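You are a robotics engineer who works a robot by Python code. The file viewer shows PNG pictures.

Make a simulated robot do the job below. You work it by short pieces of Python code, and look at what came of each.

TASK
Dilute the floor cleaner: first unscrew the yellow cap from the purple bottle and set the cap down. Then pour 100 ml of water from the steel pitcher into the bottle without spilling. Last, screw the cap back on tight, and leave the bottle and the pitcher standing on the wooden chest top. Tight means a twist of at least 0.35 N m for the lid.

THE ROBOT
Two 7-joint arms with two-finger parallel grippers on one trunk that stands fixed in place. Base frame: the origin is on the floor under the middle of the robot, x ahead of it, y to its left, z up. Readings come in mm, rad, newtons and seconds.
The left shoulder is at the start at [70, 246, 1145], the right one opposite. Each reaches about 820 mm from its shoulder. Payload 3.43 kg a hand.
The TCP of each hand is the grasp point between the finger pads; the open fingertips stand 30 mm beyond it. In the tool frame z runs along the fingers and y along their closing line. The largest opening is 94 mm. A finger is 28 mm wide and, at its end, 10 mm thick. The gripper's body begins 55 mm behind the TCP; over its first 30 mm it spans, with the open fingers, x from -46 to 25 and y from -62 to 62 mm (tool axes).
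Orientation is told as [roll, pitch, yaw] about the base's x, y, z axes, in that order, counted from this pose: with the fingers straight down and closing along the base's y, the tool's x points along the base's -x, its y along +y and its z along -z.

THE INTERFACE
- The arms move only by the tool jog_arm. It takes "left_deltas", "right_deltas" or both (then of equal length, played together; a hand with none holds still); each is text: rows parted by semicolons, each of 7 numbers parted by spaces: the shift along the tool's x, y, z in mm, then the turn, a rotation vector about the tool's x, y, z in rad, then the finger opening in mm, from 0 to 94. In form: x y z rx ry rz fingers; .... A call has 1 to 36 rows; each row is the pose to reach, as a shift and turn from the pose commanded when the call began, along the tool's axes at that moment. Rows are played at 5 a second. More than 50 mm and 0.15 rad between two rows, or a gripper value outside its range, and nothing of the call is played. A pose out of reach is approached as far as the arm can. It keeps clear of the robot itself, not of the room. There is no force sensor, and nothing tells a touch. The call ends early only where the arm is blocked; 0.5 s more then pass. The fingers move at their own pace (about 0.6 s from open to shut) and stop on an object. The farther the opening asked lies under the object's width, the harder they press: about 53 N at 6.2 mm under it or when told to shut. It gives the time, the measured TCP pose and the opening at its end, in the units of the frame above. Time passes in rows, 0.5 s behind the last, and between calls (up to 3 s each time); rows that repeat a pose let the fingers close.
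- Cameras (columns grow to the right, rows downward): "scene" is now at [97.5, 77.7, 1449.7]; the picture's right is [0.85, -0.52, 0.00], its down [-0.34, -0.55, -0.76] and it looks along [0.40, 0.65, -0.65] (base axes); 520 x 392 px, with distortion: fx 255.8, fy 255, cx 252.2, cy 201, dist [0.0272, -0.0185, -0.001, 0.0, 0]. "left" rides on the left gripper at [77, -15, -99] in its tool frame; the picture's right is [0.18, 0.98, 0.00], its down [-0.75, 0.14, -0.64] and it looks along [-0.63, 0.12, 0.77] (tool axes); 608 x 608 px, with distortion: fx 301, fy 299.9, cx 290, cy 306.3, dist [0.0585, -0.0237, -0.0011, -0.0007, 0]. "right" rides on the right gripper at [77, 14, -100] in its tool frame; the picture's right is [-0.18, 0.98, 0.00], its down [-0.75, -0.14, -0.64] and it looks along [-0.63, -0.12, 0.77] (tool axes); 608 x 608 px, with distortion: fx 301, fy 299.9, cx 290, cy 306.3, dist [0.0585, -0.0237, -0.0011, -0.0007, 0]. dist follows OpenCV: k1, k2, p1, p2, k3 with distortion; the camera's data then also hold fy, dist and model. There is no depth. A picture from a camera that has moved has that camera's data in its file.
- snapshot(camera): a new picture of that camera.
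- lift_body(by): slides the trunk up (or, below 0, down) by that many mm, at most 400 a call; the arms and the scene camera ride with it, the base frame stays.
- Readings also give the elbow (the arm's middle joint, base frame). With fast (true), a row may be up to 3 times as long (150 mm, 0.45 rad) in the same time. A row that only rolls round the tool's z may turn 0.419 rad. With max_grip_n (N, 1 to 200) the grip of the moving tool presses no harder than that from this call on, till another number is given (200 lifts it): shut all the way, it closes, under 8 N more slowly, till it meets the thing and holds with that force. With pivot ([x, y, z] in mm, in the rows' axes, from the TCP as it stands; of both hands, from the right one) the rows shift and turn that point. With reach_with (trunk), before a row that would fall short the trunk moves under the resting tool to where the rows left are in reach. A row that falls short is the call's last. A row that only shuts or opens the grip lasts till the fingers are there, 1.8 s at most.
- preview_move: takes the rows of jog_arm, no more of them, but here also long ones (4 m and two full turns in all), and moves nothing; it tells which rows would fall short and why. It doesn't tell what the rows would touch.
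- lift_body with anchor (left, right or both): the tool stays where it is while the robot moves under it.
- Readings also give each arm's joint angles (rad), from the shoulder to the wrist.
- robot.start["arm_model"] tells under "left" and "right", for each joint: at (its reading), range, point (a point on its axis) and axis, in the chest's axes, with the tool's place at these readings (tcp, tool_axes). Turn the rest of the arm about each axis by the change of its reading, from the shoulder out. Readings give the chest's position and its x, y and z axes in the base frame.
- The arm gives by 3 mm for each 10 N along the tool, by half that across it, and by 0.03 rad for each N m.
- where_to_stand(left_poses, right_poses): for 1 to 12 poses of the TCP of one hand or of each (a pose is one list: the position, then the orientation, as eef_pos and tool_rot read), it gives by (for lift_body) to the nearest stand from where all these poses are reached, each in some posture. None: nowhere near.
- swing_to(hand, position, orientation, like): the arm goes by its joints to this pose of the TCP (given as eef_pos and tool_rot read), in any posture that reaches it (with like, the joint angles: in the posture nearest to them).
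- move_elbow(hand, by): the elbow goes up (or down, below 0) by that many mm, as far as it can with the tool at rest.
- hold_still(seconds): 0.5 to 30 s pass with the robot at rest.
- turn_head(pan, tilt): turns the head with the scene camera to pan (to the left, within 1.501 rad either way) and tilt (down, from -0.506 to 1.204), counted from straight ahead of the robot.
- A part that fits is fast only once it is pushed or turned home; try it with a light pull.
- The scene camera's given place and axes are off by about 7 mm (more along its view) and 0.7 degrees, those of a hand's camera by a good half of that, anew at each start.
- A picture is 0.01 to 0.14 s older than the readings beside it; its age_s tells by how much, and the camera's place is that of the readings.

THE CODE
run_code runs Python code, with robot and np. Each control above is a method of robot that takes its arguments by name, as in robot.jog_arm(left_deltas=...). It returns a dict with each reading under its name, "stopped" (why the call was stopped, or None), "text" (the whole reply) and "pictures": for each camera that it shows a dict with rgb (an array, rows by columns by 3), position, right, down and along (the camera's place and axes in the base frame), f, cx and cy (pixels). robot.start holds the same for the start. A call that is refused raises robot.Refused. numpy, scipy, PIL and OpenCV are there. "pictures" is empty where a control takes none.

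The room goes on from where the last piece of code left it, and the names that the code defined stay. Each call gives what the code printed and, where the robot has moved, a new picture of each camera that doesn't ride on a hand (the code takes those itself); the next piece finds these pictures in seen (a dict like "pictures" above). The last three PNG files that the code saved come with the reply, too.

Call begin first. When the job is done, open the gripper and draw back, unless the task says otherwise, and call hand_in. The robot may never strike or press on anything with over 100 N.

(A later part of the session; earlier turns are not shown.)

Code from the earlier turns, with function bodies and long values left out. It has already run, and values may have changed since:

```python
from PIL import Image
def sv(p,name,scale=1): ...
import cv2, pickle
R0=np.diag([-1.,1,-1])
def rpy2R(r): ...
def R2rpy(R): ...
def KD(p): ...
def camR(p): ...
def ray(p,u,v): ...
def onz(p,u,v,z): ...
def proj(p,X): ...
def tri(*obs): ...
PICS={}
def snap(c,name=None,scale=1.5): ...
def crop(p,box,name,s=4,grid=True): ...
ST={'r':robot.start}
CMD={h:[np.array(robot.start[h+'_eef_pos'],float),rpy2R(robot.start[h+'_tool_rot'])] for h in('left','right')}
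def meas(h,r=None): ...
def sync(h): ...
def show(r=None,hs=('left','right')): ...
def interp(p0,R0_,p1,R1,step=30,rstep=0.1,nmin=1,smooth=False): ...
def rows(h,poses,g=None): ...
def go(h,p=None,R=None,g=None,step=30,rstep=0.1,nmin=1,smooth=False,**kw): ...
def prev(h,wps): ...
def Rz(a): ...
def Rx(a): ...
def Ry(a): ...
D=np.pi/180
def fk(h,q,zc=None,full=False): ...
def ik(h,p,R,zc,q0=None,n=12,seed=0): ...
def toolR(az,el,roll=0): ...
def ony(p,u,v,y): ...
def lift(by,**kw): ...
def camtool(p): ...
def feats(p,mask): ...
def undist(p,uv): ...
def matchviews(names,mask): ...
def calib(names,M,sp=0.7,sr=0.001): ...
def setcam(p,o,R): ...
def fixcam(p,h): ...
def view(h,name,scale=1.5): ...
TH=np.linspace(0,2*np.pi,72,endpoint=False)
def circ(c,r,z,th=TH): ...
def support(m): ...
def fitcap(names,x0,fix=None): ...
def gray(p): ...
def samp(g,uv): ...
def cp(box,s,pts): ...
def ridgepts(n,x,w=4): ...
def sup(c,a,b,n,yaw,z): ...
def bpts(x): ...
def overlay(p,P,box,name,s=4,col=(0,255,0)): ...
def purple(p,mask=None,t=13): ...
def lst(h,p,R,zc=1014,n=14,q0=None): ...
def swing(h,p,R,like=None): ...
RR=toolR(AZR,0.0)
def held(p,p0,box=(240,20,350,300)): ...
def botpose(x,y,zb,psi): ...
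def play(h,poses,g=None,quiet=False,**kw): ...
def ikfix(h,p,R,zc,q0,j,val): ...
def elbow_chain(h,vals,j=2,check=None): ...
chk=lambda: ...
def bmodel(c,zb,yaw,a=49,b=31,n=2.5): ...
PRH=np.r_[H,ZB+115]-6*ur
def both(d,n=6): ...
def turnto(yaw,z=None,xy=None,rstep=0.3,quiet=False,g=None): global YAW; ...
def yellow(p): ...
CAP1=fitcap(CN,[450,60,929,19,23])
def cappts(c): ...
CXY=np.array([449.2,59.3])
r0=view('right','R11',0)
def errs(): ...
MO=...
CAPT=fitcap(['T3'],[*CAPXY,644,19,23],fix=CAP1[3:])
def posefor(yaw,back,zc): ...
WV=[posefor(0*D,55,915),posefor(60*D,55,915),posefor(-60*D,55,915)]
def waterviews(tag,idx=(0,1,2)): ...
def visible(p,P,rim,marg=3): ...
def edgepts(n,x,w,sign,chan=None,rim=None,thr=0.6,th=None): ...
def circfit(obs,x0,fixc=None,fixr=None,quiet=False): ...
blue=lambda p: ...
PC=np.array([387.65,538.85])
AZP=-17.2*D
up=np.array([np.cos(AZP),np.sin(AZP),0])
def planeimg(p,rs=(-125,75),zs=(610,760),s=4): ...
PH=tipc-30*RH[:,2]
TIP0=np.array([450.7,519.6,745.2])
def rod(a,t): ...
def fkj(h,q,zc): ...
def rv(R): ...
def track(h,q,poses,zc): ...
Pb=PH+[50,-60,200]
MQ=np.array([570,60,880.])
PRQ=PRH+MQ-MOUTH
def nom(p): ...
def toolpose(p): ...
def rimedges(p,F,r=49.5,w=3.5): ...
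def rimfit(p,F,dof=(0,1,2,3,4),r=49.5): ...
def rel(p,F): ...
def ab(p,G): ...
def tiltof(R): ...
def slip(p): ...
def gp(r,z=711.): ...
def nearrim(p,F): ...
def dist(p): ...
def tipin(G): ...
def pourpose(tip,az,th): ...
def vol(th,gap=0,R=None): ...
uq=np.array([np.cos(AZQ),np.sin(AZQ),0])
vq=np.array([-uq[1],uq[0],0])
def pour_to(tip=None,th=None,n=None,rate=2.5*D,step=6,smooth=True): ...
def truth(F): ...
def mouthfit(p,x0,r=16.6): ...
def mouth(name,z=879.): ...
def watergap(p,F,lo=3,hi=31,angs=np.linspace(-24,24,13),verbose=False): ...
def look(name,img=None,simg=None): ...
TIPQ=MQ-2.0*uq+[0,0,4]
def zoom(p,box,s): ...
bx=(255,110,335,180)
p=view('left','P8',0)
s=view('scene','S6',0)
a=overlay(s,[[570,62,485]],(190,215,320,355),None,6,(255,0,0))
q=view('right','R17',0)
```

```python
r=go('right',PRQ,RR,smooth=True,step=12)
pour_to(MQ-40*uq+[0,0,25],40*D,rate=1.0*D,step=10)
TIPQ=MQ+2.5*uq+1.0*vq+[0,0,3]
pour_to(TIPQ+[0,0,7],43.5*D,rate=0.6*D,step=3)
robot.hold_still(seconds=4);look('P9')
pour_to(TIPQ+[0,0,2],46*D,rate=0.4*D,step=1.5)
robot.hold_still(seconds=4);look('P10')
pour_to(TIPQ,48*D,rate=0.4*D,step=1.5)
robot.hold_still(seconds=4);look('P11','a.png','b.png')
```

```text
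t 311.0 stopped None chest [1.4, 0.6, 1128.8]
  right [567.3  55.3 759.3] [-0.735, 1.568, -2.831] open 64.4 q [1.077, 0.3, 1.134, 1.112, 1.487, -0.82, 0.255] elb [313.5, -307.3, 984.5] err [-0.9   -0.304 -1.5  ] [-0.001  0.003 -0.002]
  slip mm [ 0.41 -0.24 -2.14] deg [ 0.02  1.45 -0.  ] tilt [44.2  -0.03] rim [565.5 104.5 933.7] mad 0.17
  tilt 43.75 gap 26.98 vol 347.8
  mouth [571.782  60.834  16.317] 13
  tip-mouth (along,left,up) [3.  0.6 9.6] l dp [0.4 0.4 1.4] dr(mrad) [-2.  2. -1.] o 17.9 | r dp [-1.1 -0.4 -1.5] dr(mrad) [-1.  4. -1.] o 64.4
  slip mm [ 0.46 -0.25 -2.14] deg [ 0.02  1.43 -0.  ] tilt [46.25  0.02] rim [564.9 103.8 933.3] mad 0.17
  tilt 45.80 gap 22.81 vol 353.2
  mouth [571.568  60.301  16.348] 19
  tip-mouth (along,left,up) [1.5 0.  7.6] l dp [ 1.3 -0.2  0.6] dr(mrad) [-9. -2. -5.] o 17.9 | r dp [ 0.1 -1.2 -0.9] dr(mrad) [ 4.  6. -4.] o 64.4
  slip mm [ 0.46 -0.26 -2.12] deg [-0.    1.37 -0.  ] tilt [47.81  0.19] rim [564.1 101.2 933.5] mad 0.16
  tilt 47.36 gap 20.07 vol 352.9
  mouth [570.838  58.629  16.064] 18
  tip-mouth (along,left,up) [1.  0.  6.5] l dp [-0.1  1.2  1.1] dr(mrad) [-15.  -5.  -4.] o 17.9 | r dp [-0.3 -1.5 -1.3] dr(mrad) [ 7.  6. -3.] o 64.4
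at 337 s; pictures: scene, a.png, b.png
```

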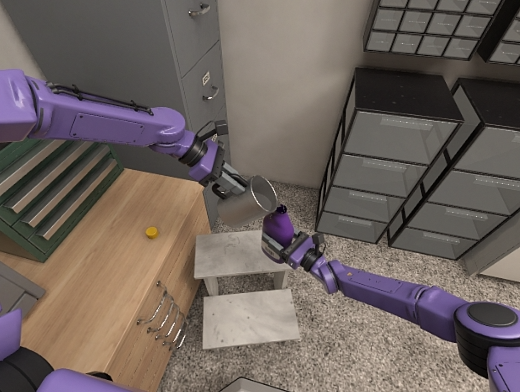

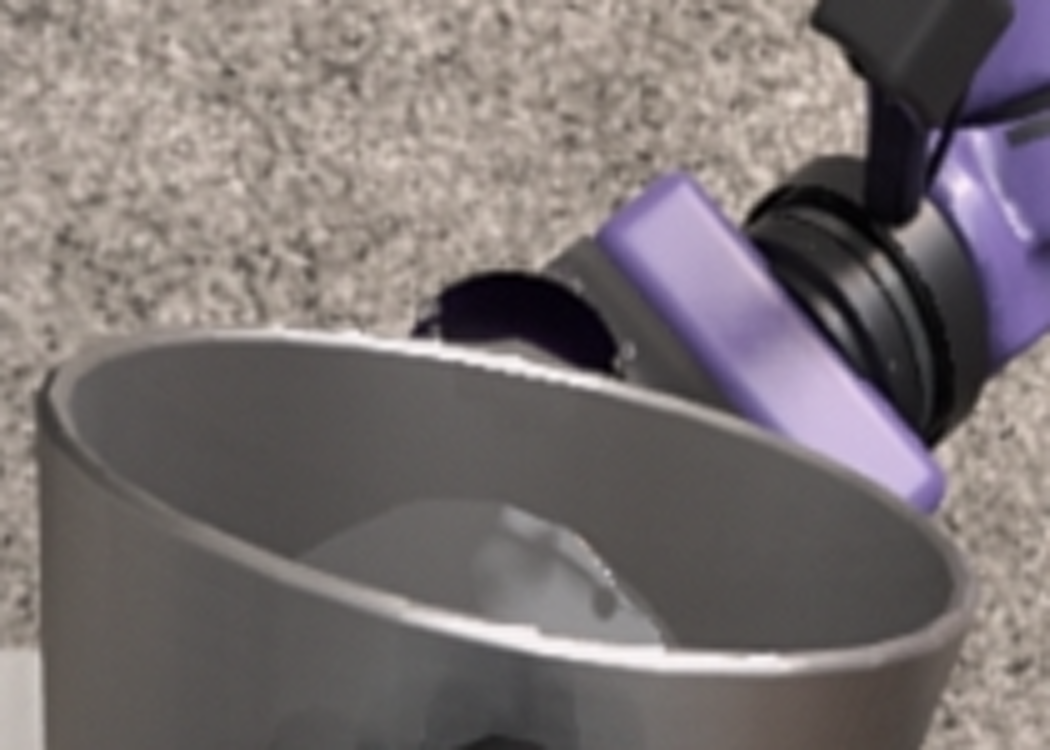

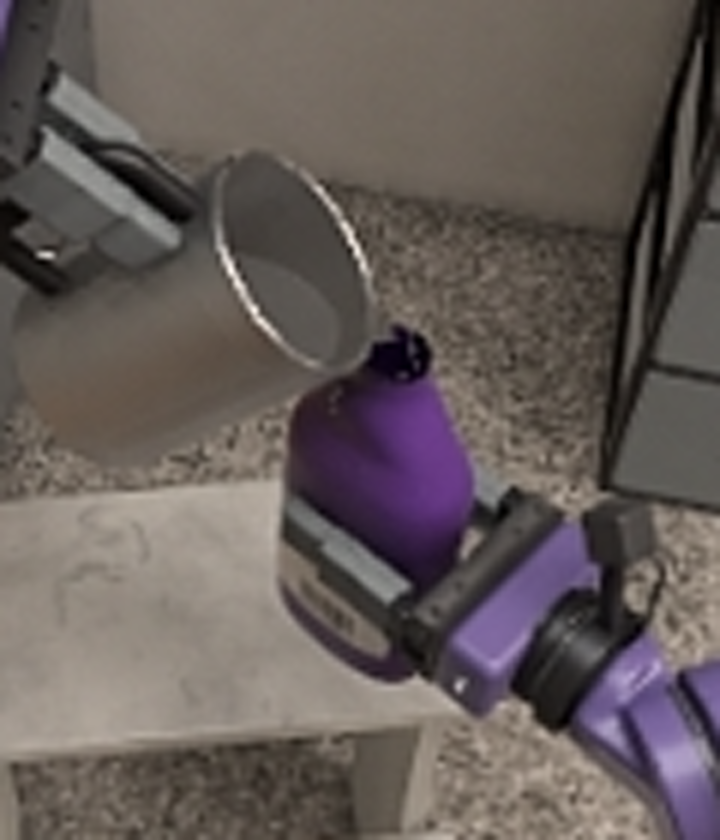

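```python
TIPQ=MQ+2.5*uq+1.0*vq+[0,0,8]
pour_to(TIPQ,49*D,rate=0.4*D,step=1.5);print(errs())
look('P12')
pour_to(TIPQ,52.5*D,rate=0.3*D);print(ST['r']['time'],errs())
p=view('left','P13',0)
s=view('scene','P13s',0)
r=pour_to(TIPQ,49.5*D,rate=0.6*D);print(r['time'])
robot.hold_still(seconds=3)
F=slip(p);watergap(p,F);crop(p,(230,100,370,200),'a.png',7,False);crop(s,(235,170,315,260),'b.png',9,False)
look('P14')
```

```text
l dp [ 0.3  1.  -0.6] dr(mrad) [-2.  1. -3.] o 17.9 | r dp [ 0.  -1.6 -0.2] dr(mrad) [ 4.  4. -3.] o 64.4
  slip mm [ 0.45 -0.26 -2.11] deg [ 0.    1.39 -0.  ] tilt [49.53 -0.02] rim [564.7 101.3 936.5] mad 0.14
  tilt 49.08 gap 17.29 vol 349.7
  mouth [570.708  60.477  16.534] 19
  tip-mouth (along,left,up) [1.5 0.2 8.2] l dp [ 0.3  1.  -0.6] dr(mrad) [-2.  1. -3.] o 17.9 | r dp [ 0.  -1.6 -0.2] dr(mrad) [ 4.  4. -3.] o 64.4
342.1 l dp [ 0.3 -0.2 -0.5] dr(mrad) [-7.  0. -1.] o 17.9 | r dp [ 0.  -1.5 -0.4] dr(mrad) [-1.  2. -1.] o 64.4
344.0
  slip mm [ 0.52 -0.27 -2.15] deg [ 0.    1.42 -0.  ] tilt [52.9  -0.15] rim [564.6  97.7 939.1] mad 0.15
  tilt 52.45 gap 13.97 vol 326.2
  slip mm [ 0.47 -0.25 -2.14] deg [ 0.02  1.4  -0.  ] tilt [50.23 -0.13] rim [564.1 100.1 937.8] mad 0.15
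  tilt 49.78 gap 18.13 vol 334.3
  mouth [570.972  59.897  16.412] 15
  tip-mouth (along,left,up) [ 1.3 -0.9  9. ] l dp [-0.1  0.   0.1] dr(mrad) [ 1.  3. -3.] o 17.9 | r dp [ 0.  -1.7 -0.7] dr(mrad) [-1.  4. -5.] o 64.4
at 347 s; pictures: scene, a.png, b.png
```

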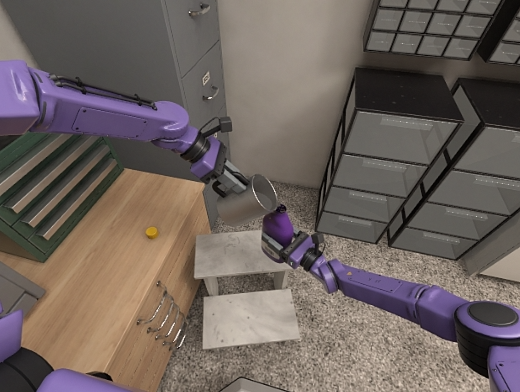

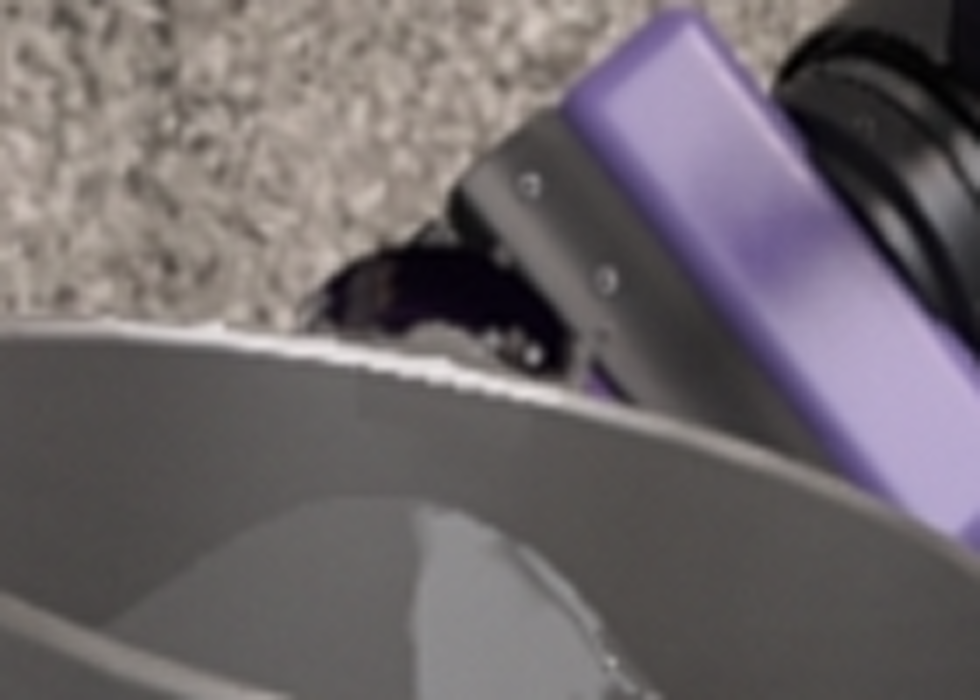

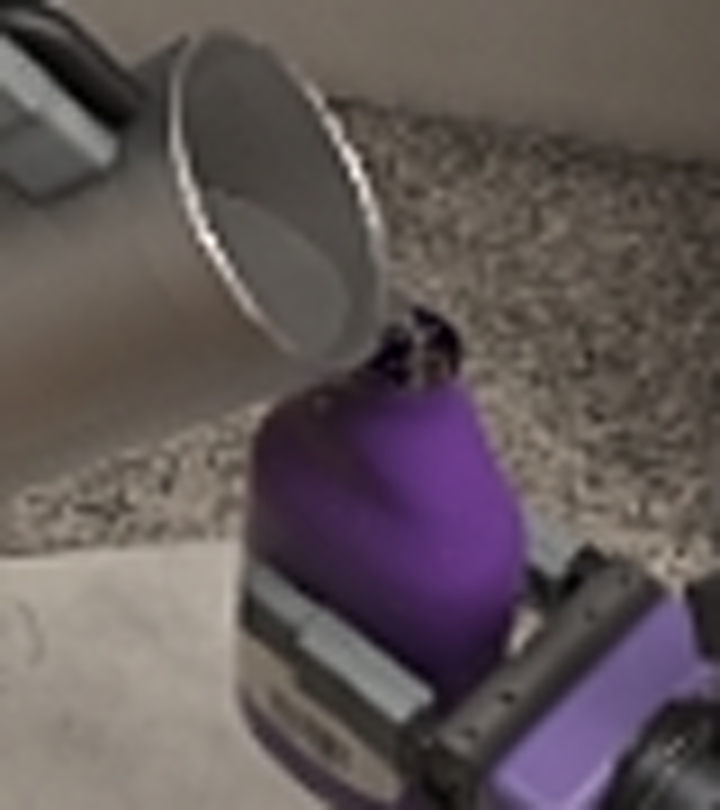

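```python
print([(t,round(vol(t*D,12.7)),round(vol(t*D,14))) for t in np.arange(52,57,0.5)])
pour_to(TIPQ,54.6*D,rate=0.3*D);print(ST['r']['time'],errs())
p=view('left','P15',0);s=view('scene','P15s',0)
r=pour_to(TIPQ,50.5*D,rate=0.6*D);print(r['time'])
robot.hold_still(seconds=4)
F=slip(p);watergap(p,F);crop(p,(230,100,370,200),'a.png',7,False);crop(s,(235,170,315,260),'b.png',9,False)
look('P16');robot.hold_still(seconds=1.3);look('P17')
```

```text
[(np.float64(52.0), 341, 332), (np.float64(52.5), 334, 325), (np.float64(53.0), 327, 318), (np.float64(53.5), 320, 312), (np.float64(54.0), 313, 305), (np.float64(54.5), 306, 298), (np.float64(55.0), 299, 291), (np.float64(55.5), 293, 285), (np.float64(56.0), 286, 278), (np.float64(56.5), 279, 272)]
352.5 l dp [-1.2 -0.3 -0.9] dr(mrad) [ 2.  0. -3.] o 17.9 | r dp [ 0.  -1.6 -0.5] dr(mrad) [-1.  3. -6.] o 64.5
355.3
  slip mm [ 0.38 -0.28 -2.15] deg [ 0.02  1.43 -0.  ] tilt [55.5  0.1] rim [565.2  95.9 939.9] mad 0.17
  tilt 55.05 gap 12.50 vol 300.0
  slip mm [ 0.43 -0.26 -2.15] deg [ 0.03  1.42 -0.  ] tilt [51.42  0.07] rim [564.1  99.9 937.8] mad 0.17
  tilt 50.97 gap 22.38 vol 290.0
  mouth [570.248  61.229  16.939] 19
  tip-mouth (along,left,up) [ 1.9 -0.2  8.1] l dp [ 0.5 -0.7  0.2] dr(mrad) [ 4. -0. -4.] o 17.9 | r dp [ 0.  -1.5 -0.6] dr(mrad) [-0.  1. -2.] o 64.5
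  slip mm [ 0.45 -0.26 -2.15] deg [ 0.01  1.41 -0.  ] tilt [51.41  0.06] rim [564.1  99.8 937.8] mad 0.16
  tilt 50.96 gap 22.38 vol 290.2
  mouth [570.226  60.826  16.577] 18
  tip-mouth (along,left,up) [ 1.6 -0.1  8.1] l dp [ 0.5 -0.7  0.2] dr(mrad) [ 4. -0. -4.] o 17.9 | r dp [ 0.  -1.5 -0.6] dr(mrad) [-0.  1. -2.] o 64.5
at 361 s; pictures: scene, a.png, b.png
```

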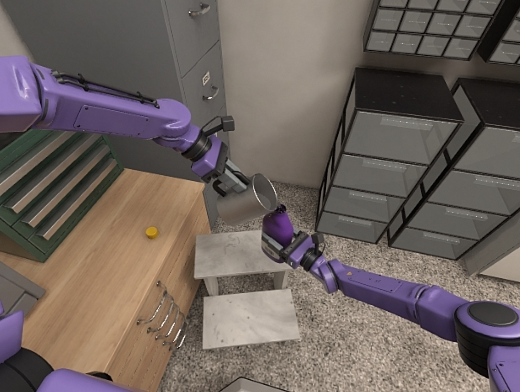

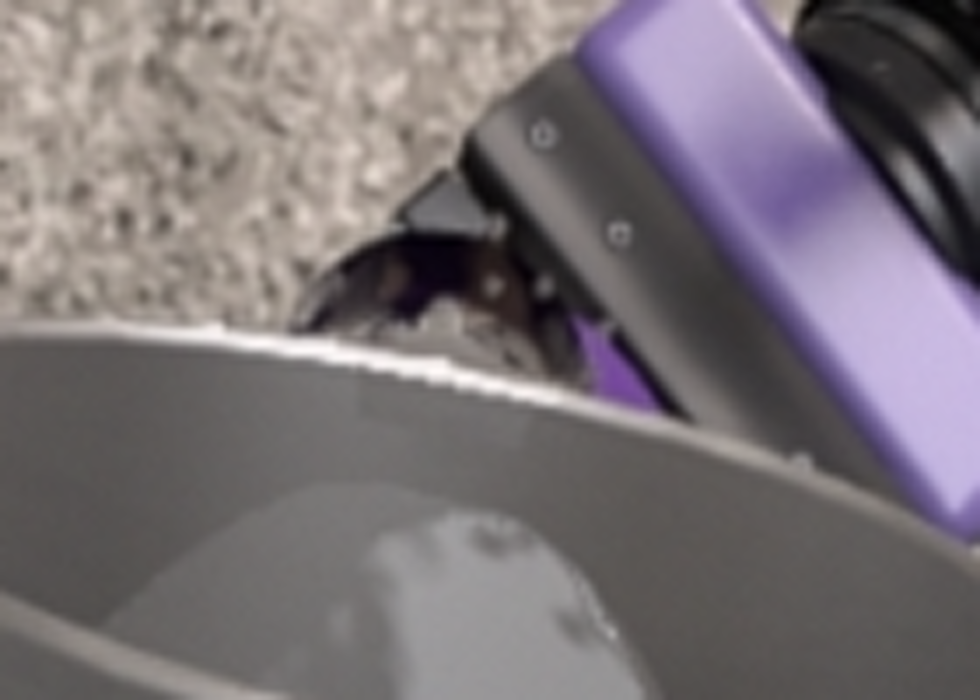

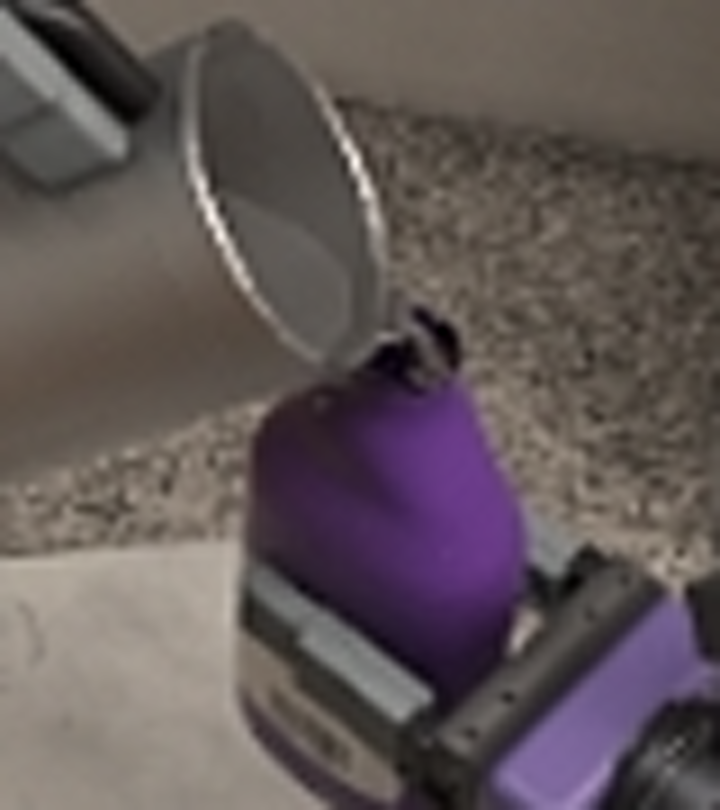

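```python
pour_to(TIPQ+[0,0,2],49.3*D,rate=0.4*D);robot.hold_still(seconds=3);look('P18')
pour_to(TIPQ+[0,0,4],47.8*D,rate=0.4*D);robot.hold_still(seconds=3);look('P19','a.png')
```

```text
slip mm [ 0.44 -0.24 -2.15] deg [ 0.02  1.43 -0.  ] tilt [50.21 -0.13] rim [564.7  99.7 938.8] mad 0.14
  tilt 49.76 gap 25.12 vol 286.9
  mouth [571.018  59.772  16.77 ] 15
  tip-mouth (along,left,up) [ 1.7 -0.2 10.1] l dp [0.2 1.  0. ] dr(mrad) [ 4.  3. -1.] o 17.9 | r dp [ 0.  -1.5 -0.5] dr(mrad) [-1.  2. -4.] o 64.5
  slip mm [ 0.42 -0.23 -2.15] deg [ 0.02  1.43 -0.  ] tilt [48.57 -0.13] rim [565.8 101.6 939.6] mad 0.16
  tilt 48.12 gap 28.00 vol 287.1
  mouth [571.94   62.193  17.258] 13
  tip-mouth (along,left,up) [ 3.6 -0.3 12. ] l dp [-0.2  0.4  1.2] dr(mrad) [ 2.  3. -3.] o 17.9 | r dp [ 0.  -1.5 -0.5] dr(mrad) [-0.  1. -1.] o 64.5
at 369 s; pictures: scene, a.png
```

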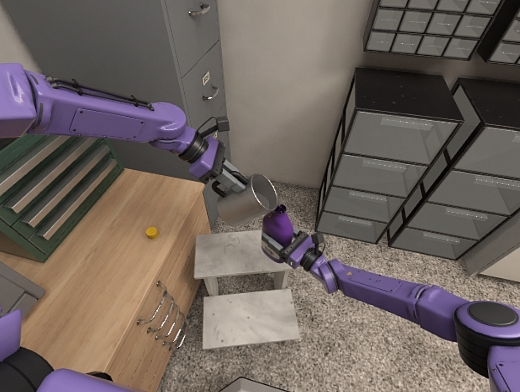

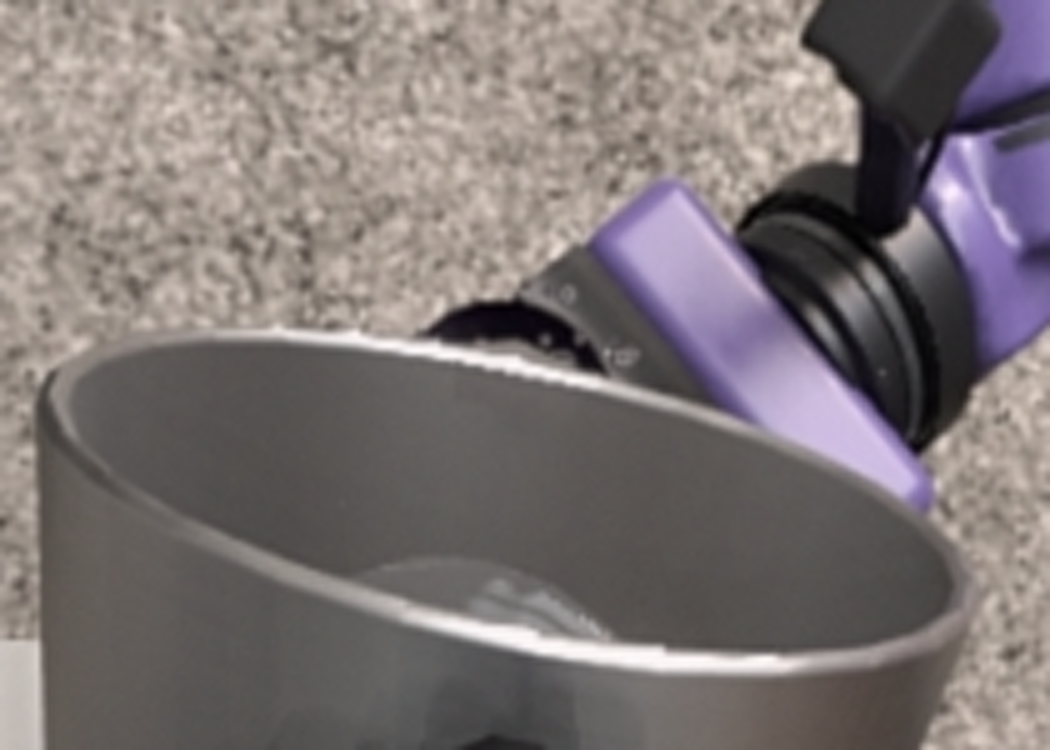

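```python
pour_to(MQ-25*uq+[0,0,26],44*D,rate=1.0*D,step=5)
pour_to(MQ-75*uq+[0,0,35],0*D,rate=2.2*D,step=8);show(hs=('left',))
F=slip(view('left','P20',0))
SAG=1.42*D;TIPt=tipin(rel(PICS['P18'],slip(PICS['P18'])))
k2=[pourpose([520,330,900],-50*D,0),pourpose(TIP0+[0,0,120],AZP,0),pourpose(TIP0+[0,0,15],AZP,0)]
r=prev('left',k2)
if 'every' in r['text']:
  for P,R in k2:
    r=go('left',P,R,smooth=True,step=18,rstep=0.06)
    p=view('left','P20',0);F=slip(p)
    if r['stopped'] or abs(tiltof(F[1])[0])>5:break
r=robot.turn_head(pan=0.7,tilt=0.9);ST['r']=r
```

```text
t 377.8 stopped None chest [1.4, 0.6, 1128.4]
  left [532.7 278.7 881. ] [-3.096, 1.554, -1.353] open 17.9 q [1.571, 0.958, 0.733, 1.243, 1.068, -1.628, 1.248] elb [253.4, 471.9, 1105.3] err [ 0.093  0.587 -0.978] [ 0.005  0.    -0.002]
  slip mm [ 0.44 -0.06 -1.95] deg [-0.19  1.43 -0.  ] tilt [ 1.04 -0.04] rim [546.2 198.9 912.8] mad 0.15
  slip mm [ 0.44 -0.24 -2.15] deg [ 0.02  1.43 -0.  ] tilt [50.21 -0.13] rim [564.7  99.7 938.8] mad 0.14
every row is in reach
t 381.7 stopped None chest [1.0, 0.8, 1128.4]
  left [426.8 442.8 864.5] [3.059, 1.545, -0.956] open 17.9 q [1.712, 1.606, 0.607, 1.522, 0.927, -1.419, 1.058] elb [80.8, 535.4, 1103.0] err [ 0.002  0.116 -2.443] [-0.002  0.001 -0.001]
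  slip mm [ 0.91 -0.24 -2.32] deg [-0.19  1.37 -0.  ] tilt [ 0.51 -0.22] rim [480.9 381.3 897.3] mad 0.20
t 385.0 stopped None chest [1.5, 1.0, 1128.9]
  left [310.4 564.4 830.6] [2.882, 1.546, -0.559] open 17.9 q [1.681, 2.061, 0.574, 1.576, 1.018, -1.3, 0.845] elb [-50.2, 508.9, 1094.3] err [-0.915  0.57  -1.543] [-0.006  0.003  0.001]
  slip mm [ 0.73 -0.33 -2.39] deg [-0.14  1.45 -0.  ] tilt [ 0.64 -0.42] rim [388.3 539.5 862.2] mad 0.22
t 387.1 stopped None chest [0.6, 1.2, 1130.7]
  left [311.4 564.4 726.1] [3.002, 1.548, -0.445] open 17.9 q [2.395, 2.082, -0.133, 1.152, 1.009, -1.466, 0.885] elb [-8.4, 499.1, 1003.2] err [ 0.085  0.57  -1.043] [-0.002  0.003 -0.005]
  slip mm [ 0.79 -0.28 -2.38] deg [-0.11  1.42 -0.  ] tilt [ 0.66 -0.21] rim [390.2 540.  758.7] mad 0.24
at 388 s; pictures: scene
```

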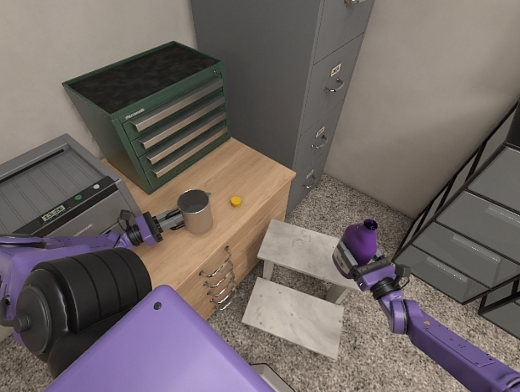

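```python
for dz in (6,2,0,-1.5):
    P,R=pourpose(TIP0+[0,0,dz],AZP,0);go('left',P,R,nmin=3,smooth=True,quiet=True);print(dz,errs()[:60]);F=slip(view('left','P21',0))
go('left',g=30,nmin=4,quiet=True)
F=slip(view('left','P21',0))
go('left',CMD['left'][0]-12*up,smooth=True,step=6,quiet=True)
go('left',g=56,nmin=2,quiet=True)
go('left',PH-14*up+[0,0,50],toolR(AZP,5*D),smooth=True,step=15)
robot.hold_still(seconds=3);view('left','K2',0)
go('left',PH-14*up+[0,0,110],smooth=True,step=20)
robot.hold_still(seconds=1);view('left','K1',0)
Image.fromarray(np.hstack([zoom(PICS['H1'],(200,240,360,400),4),zoom(PICS['K1'],(200,240,360,400),4)])).save('a.png')
```

```text
6 l dp [-0.3  0.2 -0.8] dr(mrad) [-2.  3. -0.] o 17.9 | r dp [
  slip mm [ 0.85 -0.29 -2.42] deg [-0.11  1.43 -0.  ] tilt [ 0.72 -0.22] rim [388.8 540.4 749. ] mad 0.23
2 l dp [0.5 0.1 0.3] dr(mrad) [-2.  3. -1.] o 17.9 | r dp [-0.
  slip mm [ 0.78 -0.29 -2.41] deg [-0.11  1.44 -0.  ] tilt [ 0.8  -0.19] rim [389.5 539.8 745.4] mad 0.22
0 l dp [-0.5  0.4 -1.2] dr(mrad) [-2.  3. -1.] o 17.9 | r dp [
  slip mm [ 0.79 -0.29 -2.42] deg [-0.11  1.45 -0.  ] tilt [ 0.64 -0.24] rim [389.9 540.6 744.7] mad 0.22
-1.5 l dp [-1.7  1.2  1.2] dr(mrad) [-1. -2. -2.] o 17.9 | r dp [
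  slip mm [ 0.87 -0.27 -2.44] deg [-0.12  1.45 -0.  ] tilt [0.35 0.03] rim [388.7 539.7 743.7] mad 0.21
  slip mm [ 0.6  -0.37 -0.83] deg [-0.08  1.3   0.  ] tilt [ 0.44 -0.06] rim [388.3 538.6 744. ] mad 0.24
t 397.6 stopped None chest [-0.2, -0.4, 1131.6]
  left [289.4 570.4 774.6] [0.031, 1.484, 2.876] open 55.7 q [1.78, 1.95, 0.311, 1.435, 1.131, -1.36, 0.782] elb [-23.6, 520.8, 1082.9] err [-0.591  0.796 -0.315] [-0.003  0.     0.004]
t 402.1 stopped None chest [-0.2, -0.4, 1131.6]
  left [289.2 569.8 833.8] [0.031, 1.485, 2.877] open 55.7 q [1.468, 2.073, 0.723, 1.628, 1.004, -1.243, 0.836] elb [-54.7, 512.1, 1120.8] err [-0.791  0.196 -1.115] [-0.003 -0.001  0.005]
at 403 s; pictures: scene, a.png
```

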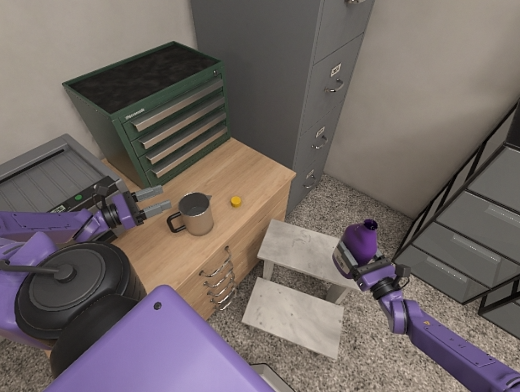

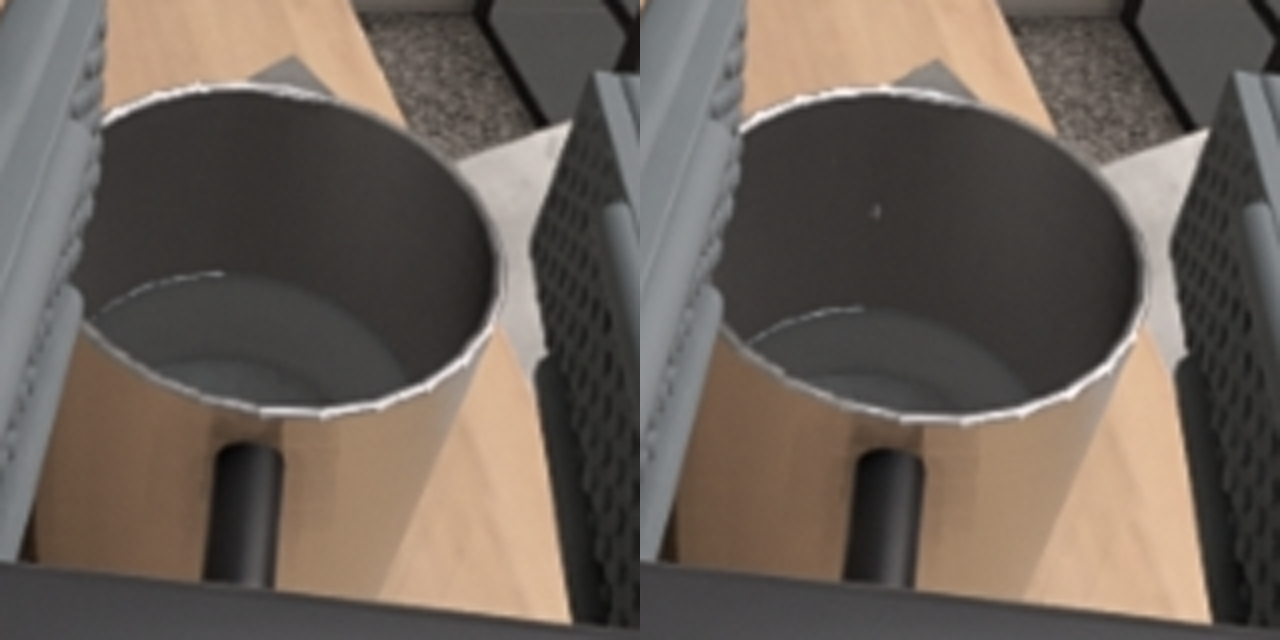

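```python
def level(n,z0,th=None,r=48.4):
    p=PICS[n];ri=edgepts(n,[*PC,49.5,745.7],3.5,+1,thr=4)
    R_=circfit({n:ri},[*PC,49.5,745.7],fixr=49.5,quiet=True)
    w=edgepts(n,[*R_[:2],48,z0],4,-1,blue,R_,thr=0.8,th=th)
    W=circfit({n:w},[*R_[:2],r,z0],fixc=R_,fixr=r,quiet=True)
    print(n,'rim',np.round(R_,1),'n',len(w),'level under rim %.2f'%(R_[3]-W[3]));return R_[3]-W[3]
thf=AZP+np.linspace(-1,1,61)
a=level('H1',679,thf);b=level('K1',665.5,thf);print(b-a,(b-a)*np.pi*49**2/1000)
# back to the upright posture
go('left',Pb,toolR(AZP,5*D),g=94,smooth=True)
qn=np.array(ST['r']['left_joint angles']);Pa2=np.array([400,480,960.]);Ra=WV[2][1]
qa=ikfix('left',Pa2,Ra,1131,[2.276,1.555,0.902,1.946,-0.892,-2.271,0.14],2,0.9)[0];print(qa)
for s in np.linspace(0,1,7):
    P,R,_,Pp=fkj('left',qn+(qa-qn)*s,1131);print(np.round(P),np.round(R[:,2],2))
```

```text
H1 rim [388.3 537.7  49.5 743.7] n 37 level under rim 66.77
K1 rim [387.2 539.7  49.5 743.4] n 37 level under rim 80.97
14.198423451560075 107.09819640195558
t 404.9 stopped None chest [-0.1, -0.4, 1131.6]
  left [353.3 505.6 925.2] [-0.026, 1.479, 2.818] open 94.0 q [1.316, 2.208, 1.094, 2.035, 0.885, -0.822, 0.75] elb [-77.4, 493.6, 1156.9] err [-0.065  0.136  0.285] [0.004 0.004 0.002]
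[ 2.271  1.553  0.9    1.94  -0.9   -2.258  0.129]
[352. 505. 925.] [ 0.95 -0.29 -0.09]
[369. 420. 952.] [ 0.75 -0.66  0.02]
[357. 354. 957.] [ 0.41 -0.91 -0.05]
[337. 327. 939.] [ 0.04 -0.95 -0.3 ]
[332. 346. 915.] [-0.2  -0.74 -0.65]
[356. 404. 913.] [-0.25 -0.31 -0.92]
[400. 480. 960.] [-0.13  0.22 -0.97]
at 405 s; pictures: scene
```

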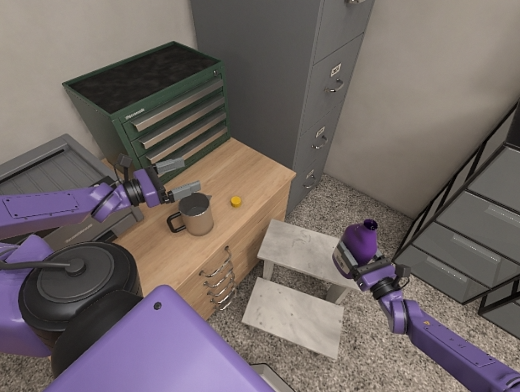

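```python
try: r=swing('left',Pa2,Ra,qa)
except robot.Refused as e: print(e)
r=go('right',PRH+[0,0,105],RR,smooth=True,step=12)
r=lift(-105)
print(held(view('right','R18',0),r0,(150,100,370,370)))
r=go('left',WV[2][0]+[0,0,40],WV[2][1],smooth=True)
waterviews('WB',(2,0,1))
for i in range(3):
    a=level('WA%d'%i,680.5);b=level('WB%d'%i,667);print('   drop',round(b-a,2),'ml',round((b-a)*np.pi*49**2/1000,1),round((b-a)*np.pi*48**2/1000,1))
Image.fromarray(np.hstack([zoom(PICS['WA1'],(175,160,375,360),4),zoom(PICS['WB1'],(175,160,375,360),4)])).save('a.png')
```

```text
t 407.6 stopped None chest [-0.5, 0.2, 1129.8]
  left [399.5 479.3 960.4] [-0.002, 0.26, -1.048] open 94.0 q [2.0, 1.557, 1.178, 1.943, -0.892, -2.272, 0.136] elb [104.7, 533.0, 1132.0] err [-0.5 -0.7  0.4] [-0.003  0.001 -0.   ]
t 412.7 stopped None chest [-0.6, 0.2, 1129.8]
  right [447.9  54.2 900.4] [-0.604, 1.569, -2.702] open 64.5 q [1.196, 0.703, 1.244, 2.007, 2.082, -0.625, -0.646] elb [291.5, -411.0, 1036.6] err [ 0.9   -0.604  0.4  ] [-0.001  0.002 -0.004]
t 414.5 stopped None chest [0.7, 0.6, 1025.8]
  left [399.8 479.9 855.6] [0.0, 0.258, -1.047] open 94.0 q [1.95, 1.557, 1.229, 1.941, -0.892, -2.272, 0.138] elb [103.9, 534.4, 1027.9] err [-0.2 -0.1  0.6] [-0.003 -0.002  0.   ]
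  right [447.6  53.3 797.2] [-0.425, 1.569, -2.521] open 64.5 q [1.203, 0.703, 1.239, 2.009, 2.086, -0.628, -0.642] elb [291.9, -411.0, 930.3] err [ 0.6   -1.504  2.2  ] [-0.001  0.001 -0.002]
[0.44 0.68]
t 415.8 stopped None chest [0.8, 0.8, 1025.9]
  left [389.7 542.6 839.4] [-0.003, 0.256, -1.047] open 94.0 q [1.951, 1.641, 1.203, 1.836, -1.014, -2.196, -0.094] elb [80.5, 536.0, 1019.6] err [-0.881  0.767 -0.392] [-0.006 -0.     0.001]
t 416.6 stopped None chest [0.8, 0.7, 1025.9]
  left [391.2 542.2 800.5] [-0.001, 0.258, -1.047] open 94.0 q [1.909, 1.634, 1.131, 1.827, -1.133, -2.028, -0.168] elb [83.0, 537.6, 1020.7] err [0.619 0.367 0.708] [-0.004 -0.001  0.   ]
t 419.9 stopped None chest [0.8, 0.7, 1025.9]
  left [387.4 543.  799.8] [0.0, 0.261, 0.002] open 94.0 q [1.922, 1.56, 1.103, 1.628, -0.824, -2.124, 0.801] elb [100.1, 536.4, 1024.8] err [0.737 0.244 0.008] [ 0.    -0.001  0.002]
t 423.3 stopped None chest [0.9, 0.7, 1025.9]
  left [385.  540.8 801.1] [0.001, 0.26, 1.045] open 94.0 q [1.953, 1.653, 1.103, 1.597, -0.73, -1.991, 1.653] elb [76.4, 534.5, 1014.5] err [1.095 0.976 1.308] [ 0.002 -0.    -0.002]
WA0 rim [387.2 538.9  49.5 746.2] n 58 level under rim 65.20
WB0 rim [386.8 539.5  49.5 745.3] n 51 level under rim 79.05
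   drop 13.85 ml 104.5 100.2
WA1 rim [387.3 538.9  49.5 746. ] n 51 level under rim 64.59
WB1 rim [387.7 539.6  49.5 746.7] n 51 level under rim 78.32
   drop 13.72 ml 103.5 99.3
WA2 rim [387.3 538.6  49.5 746.2] n 49 level under rim 69.63
WB2 rim [386.1 539.3  49.5 746.9] n 51 level under rim 80.30
   drop 10.66 ml 80.4 77.2
at 424 s; pictures: scene, a.png
```

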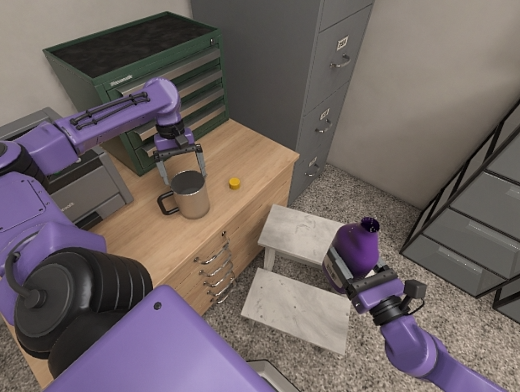

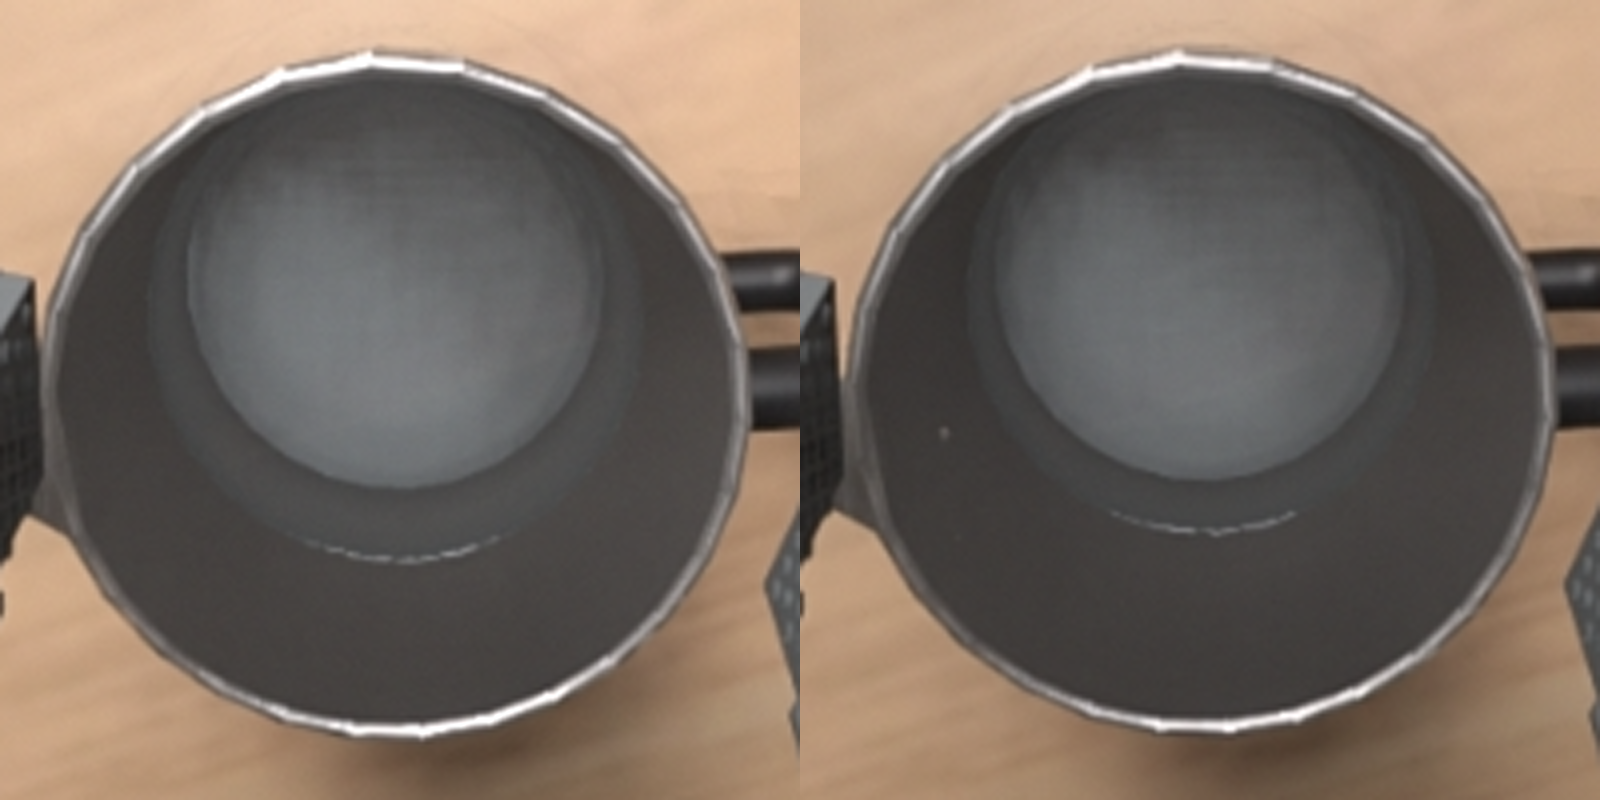

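```python
for i in range(3):
    out=[]
    for n,z0 in (('WA%d'%i,681),('WB%d'%i,667)):
        p=PICS[n];R_=circfit({n:edgepts(n,[*PC,49.5,745.7],3.5,+1,thr=4)},[*PC,49.5,745.7],fixr=49.5,quiet=True)
        w=edgepts(n,[*R_[:2],48,z0],4,-1,blue,R_,thr=0.8);W=circfit({n:w},[*R_[:2],47.65,z0],fixr=47.65,quiet=True);out.append(R_[3]-W[3])
    print(i,np.round(out,2),round(out[1]-out[0],2))
go('left',[450,520,840],Rz(30*D)@R0,smooth=True,rstep=0.14,quiet=True)
YAW=0
go('left',[544.5,504.7,800],R0,smooth=True,g=66,quiet=True)
go('left',[544.5,504.7,700],R0,smooth=True)
p=view('left','T4',0);c4=fitcap(['T4'],CAPT,fix=CAP1[3:]);print(CAPT,toolpose(p)[0],toolpose(PICS['T3'])[0])
overlay(p,cappts(c4),(190,130,390,330),'a.png',4)
```

```text
0 [69.78 76.32] 6.55
1 [62.93 76.49] 13.56
2 [64.88 78.93] 14.05
t 429.6 stopped None chest [-0.1, 0.8, 1021.2]
  left [546.3 504.5 700.5] [0.0, 0.002, 0.0] open 66.1 q [1.644, 1.056, 1.037, 1.148, -0.942, -1.372, 0.421] elb [231.9, 484.4, 1018.4] err [ 1.8 -0.2  0.5] [0.    0.002 0.   ]
cap [543.968 504.434 646.208  19.057  22.939] 0.5348377908823896
[542.801 504.085 645.344  19.057  22.939] [546.231 505.715 700.143] [544.643 505.879 697.745]
at 430 s; pictures: scene, a.png
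```

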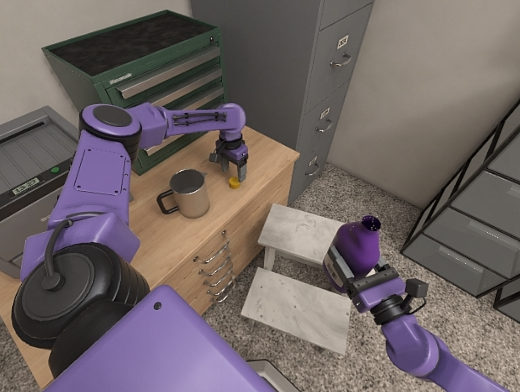

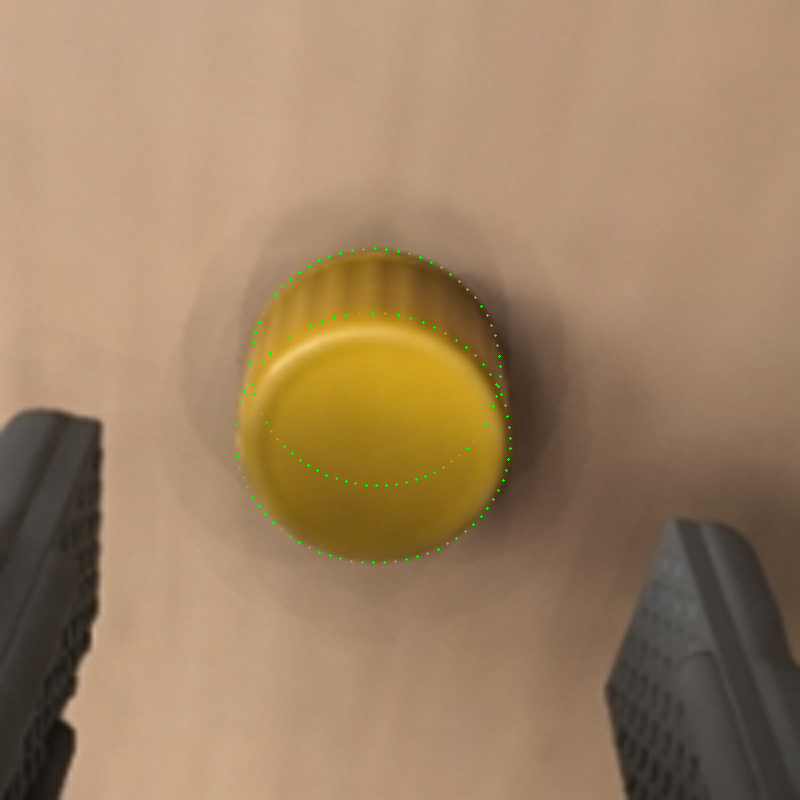

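```python
go('left',[543.8,504.8,665],smooth=True,step=15,quiet=True)
go('left',[543.8,504.8,653.8],smooth=True,step=6,g=46)
go('left',g=0,nmin=5)
a=view('left','T5',0)
for z in (660,672):
    r=go('left',[543.8,504.8,z],nmin=3,smooth=True,quiet=True);print(errs()[:60])
b=view('left','T6',0)
def capin(n):
    p=PICS[n];P,R=toolpose(p);x=fitcap([n],[P[0],P[1],P[2]-8,19,23],fix=CAP1[3:]);return R.T@(x[:3]-P)
for n in ('G0','G4','T1','T5','T6'): print(n,capin(n))
Image.fromarray(np.hstack([zoom(PICS[n],(215,215,355,345),4) for n in('G4','T6')])).save('a.png')
```

```text
t 431.9 stopped None chest [1.2, 0.0, 1017.2]
  left [544.1 505.7 654.8] [0.0, 0.002, 0.0] open 46.0 q [1.539, 1.005, 1.033, 1.073, -0.942, -1.265, 0.354] elb [246.4, 477.4, 999.2] err [0.3 0.9 1. ] [0.    0.002 0.   ]
t 433.2 stopped None chest [1.1, -0.1, 1017.2]
  left [544.4 505.8 654.6] [0.0, 0.002, 0.0] open 38.3 q [1.538, 1.002, 1.033, 1.068, -0.941, -1.264, 0.351] elb [246.0, 475.7, 999.0] err [0.6 1.  0.8] [0.    0.002 0.   ]
l dp [ 0.8 -0.7  0.4] dr(mrad) [-2.  3.  0.] o 38.3 | r dp [
l dp [ 0.  -0.4 -0.2] dr(mrad) [-2.  3.  0.] o 38.3 | r dp [
cap [448.818  59.977 929.923  19.056  22.941] 1.6216742663258643
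G0 [ 0.258 -0.073  7.935]
cap [449.593  58.108 995.519  19.056  22.94 ] 1.214439096456528
G4 [ 1.605 -0.132  6.562]
cap [544.728 503.732 654.509  19.055  22.942] 2.2624548813843357
T1 [-0.246 -0.12   9.562]
cap [543.817 504.238 643.078  19.055  22.941] 0.9675110608954371
T5 [-0.663 -0.204 10.156]
cap [553.512 507.551 640.181  19.058  22.939] 2.874828947057273
T6 [-10.62    3.018  32.507]
at 435 s; pictures: scene, a.png
```

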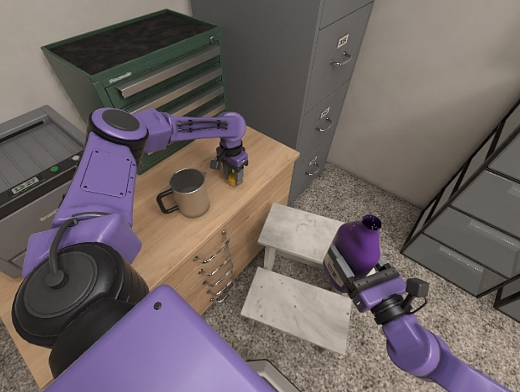

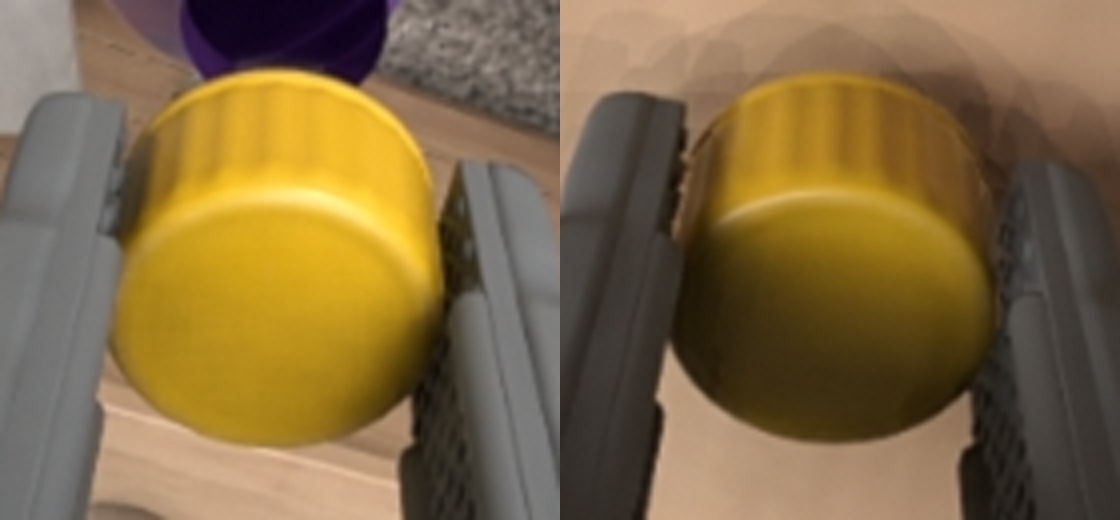

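```python
r=robot.turn_head(pan=0.1,tilt=0.85);ST['r']=r
for P,y in (([543.8,504.8,800],0),([500,300,990],-20),([*CXY,1022],-20)):
    r=go('left',P,Rz(y*D)@R0,smooth=True,step=35)
    if r['stopped']:break
YAW=-20*D
if not r['stopped']:
    view('left','N2',0)
    for nm,y in (('N1',40),('N0',100)):
        r=turnto(y*D,rstep=0.14);view('left',nm,0)
    Image.fromarray(np.hstack([overlay(PICS[n],circ(MO,16.6,MO[3],TH[::4]),(240,160,330,250),None,5) for n in ('N0','N1','N2')])).save('a.png')
    show(hs=('right',));print(capin('N0'),capin('N1'))
```

```text
t 438.0 stopped None chest [-1.0, 0.2, 1022.0]
  left [543.9 504.8 799.9] [-0.002, 0.002, 0.0] open 38.3 q [1.862, 1.136, 1.063, 1.251, -0.88, -1.655, 0.564] elb [211.0, 494.9, 1045.5] err [ 0.1  0.  -0.1] [-0.002  0.002  0.   ]
t 441.0 stopped None chest [0.5, 0.4, 1019.5]
  left [499.9 300.8 989.8] [0.006, -0.001, -0.343] open 38.3 q [2.272, 0.99, 1.134, 1.682, -0.476, -2.096, 1.005] elb [216.5, 472.2, 1125.9] err [-0.1  0.8 -0.2] [ 0.005 -0.003  0.006]
t 443.6 stopped None chest [0.3, 0.1, 1020.8]
  left [ 449.3   59.2 1021.8] [0.0, -0.002, -0.35] open 38.3 q [2.309, 0.456, 1.255, 1.674, -0.312, -1.894, 1.365] elb [278.1, 350.6, 1200.3] err [ 0.1 -0.1 -0.2] [-0.001 -0.002 -0.001]
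t 445.7 stopped None chest [0.4, -0.2, 1021.3]
  left [ 449.4   58.8 1023.4] [-0.002, -0.003, 0.701] open 38.3 q [2.527, 0.358, 0.997, 1.669, -0.187, -1.707, 2.194] elb [244.5, 322.3, 1239.8] err [ 0.2 -0.5  1.4] [ 0.    -0.004  0.003]
t 447.8 stopped None chest [0.6, 0.0, 1021.8]
  left [ 449.    60.8 1022.2] [-0.003, 0.0, 1.745] open 38.3 q [2.731, 0.192, 0.738, 1.674, 0.023, -1.545, 2.979] elb [205.1, 278.9, 1277.2] err [-0.2  1.5  0.2] [ 0.001 -0.003 -0.   ]
t 447.8 stopped None chest [0.6, 0.0, 1021.8]
  right [443.9  53.8 795.9] [-0.595, 1.569, -2.692] open 64.5 q [1.21, 0.707, 1.241, 2.019, 2.101, -0.627, -0.656] elb [288.4, -415.2, 928.4] err [-3.1   -1.004  0.9  ] [-0.001  0.002 -0.003]
cap [ 449.614   58.457 1014.288   19.056   22.94 ] 1.1453157664467433
cap [ 449.63    60.071 1012.341   19.056   22.941] 1.0426509054057163
[ 0.779 -0.262  8.136] [-0.716  0.157  9.7  ]
at 448 s; pictures: scene, a.png
```

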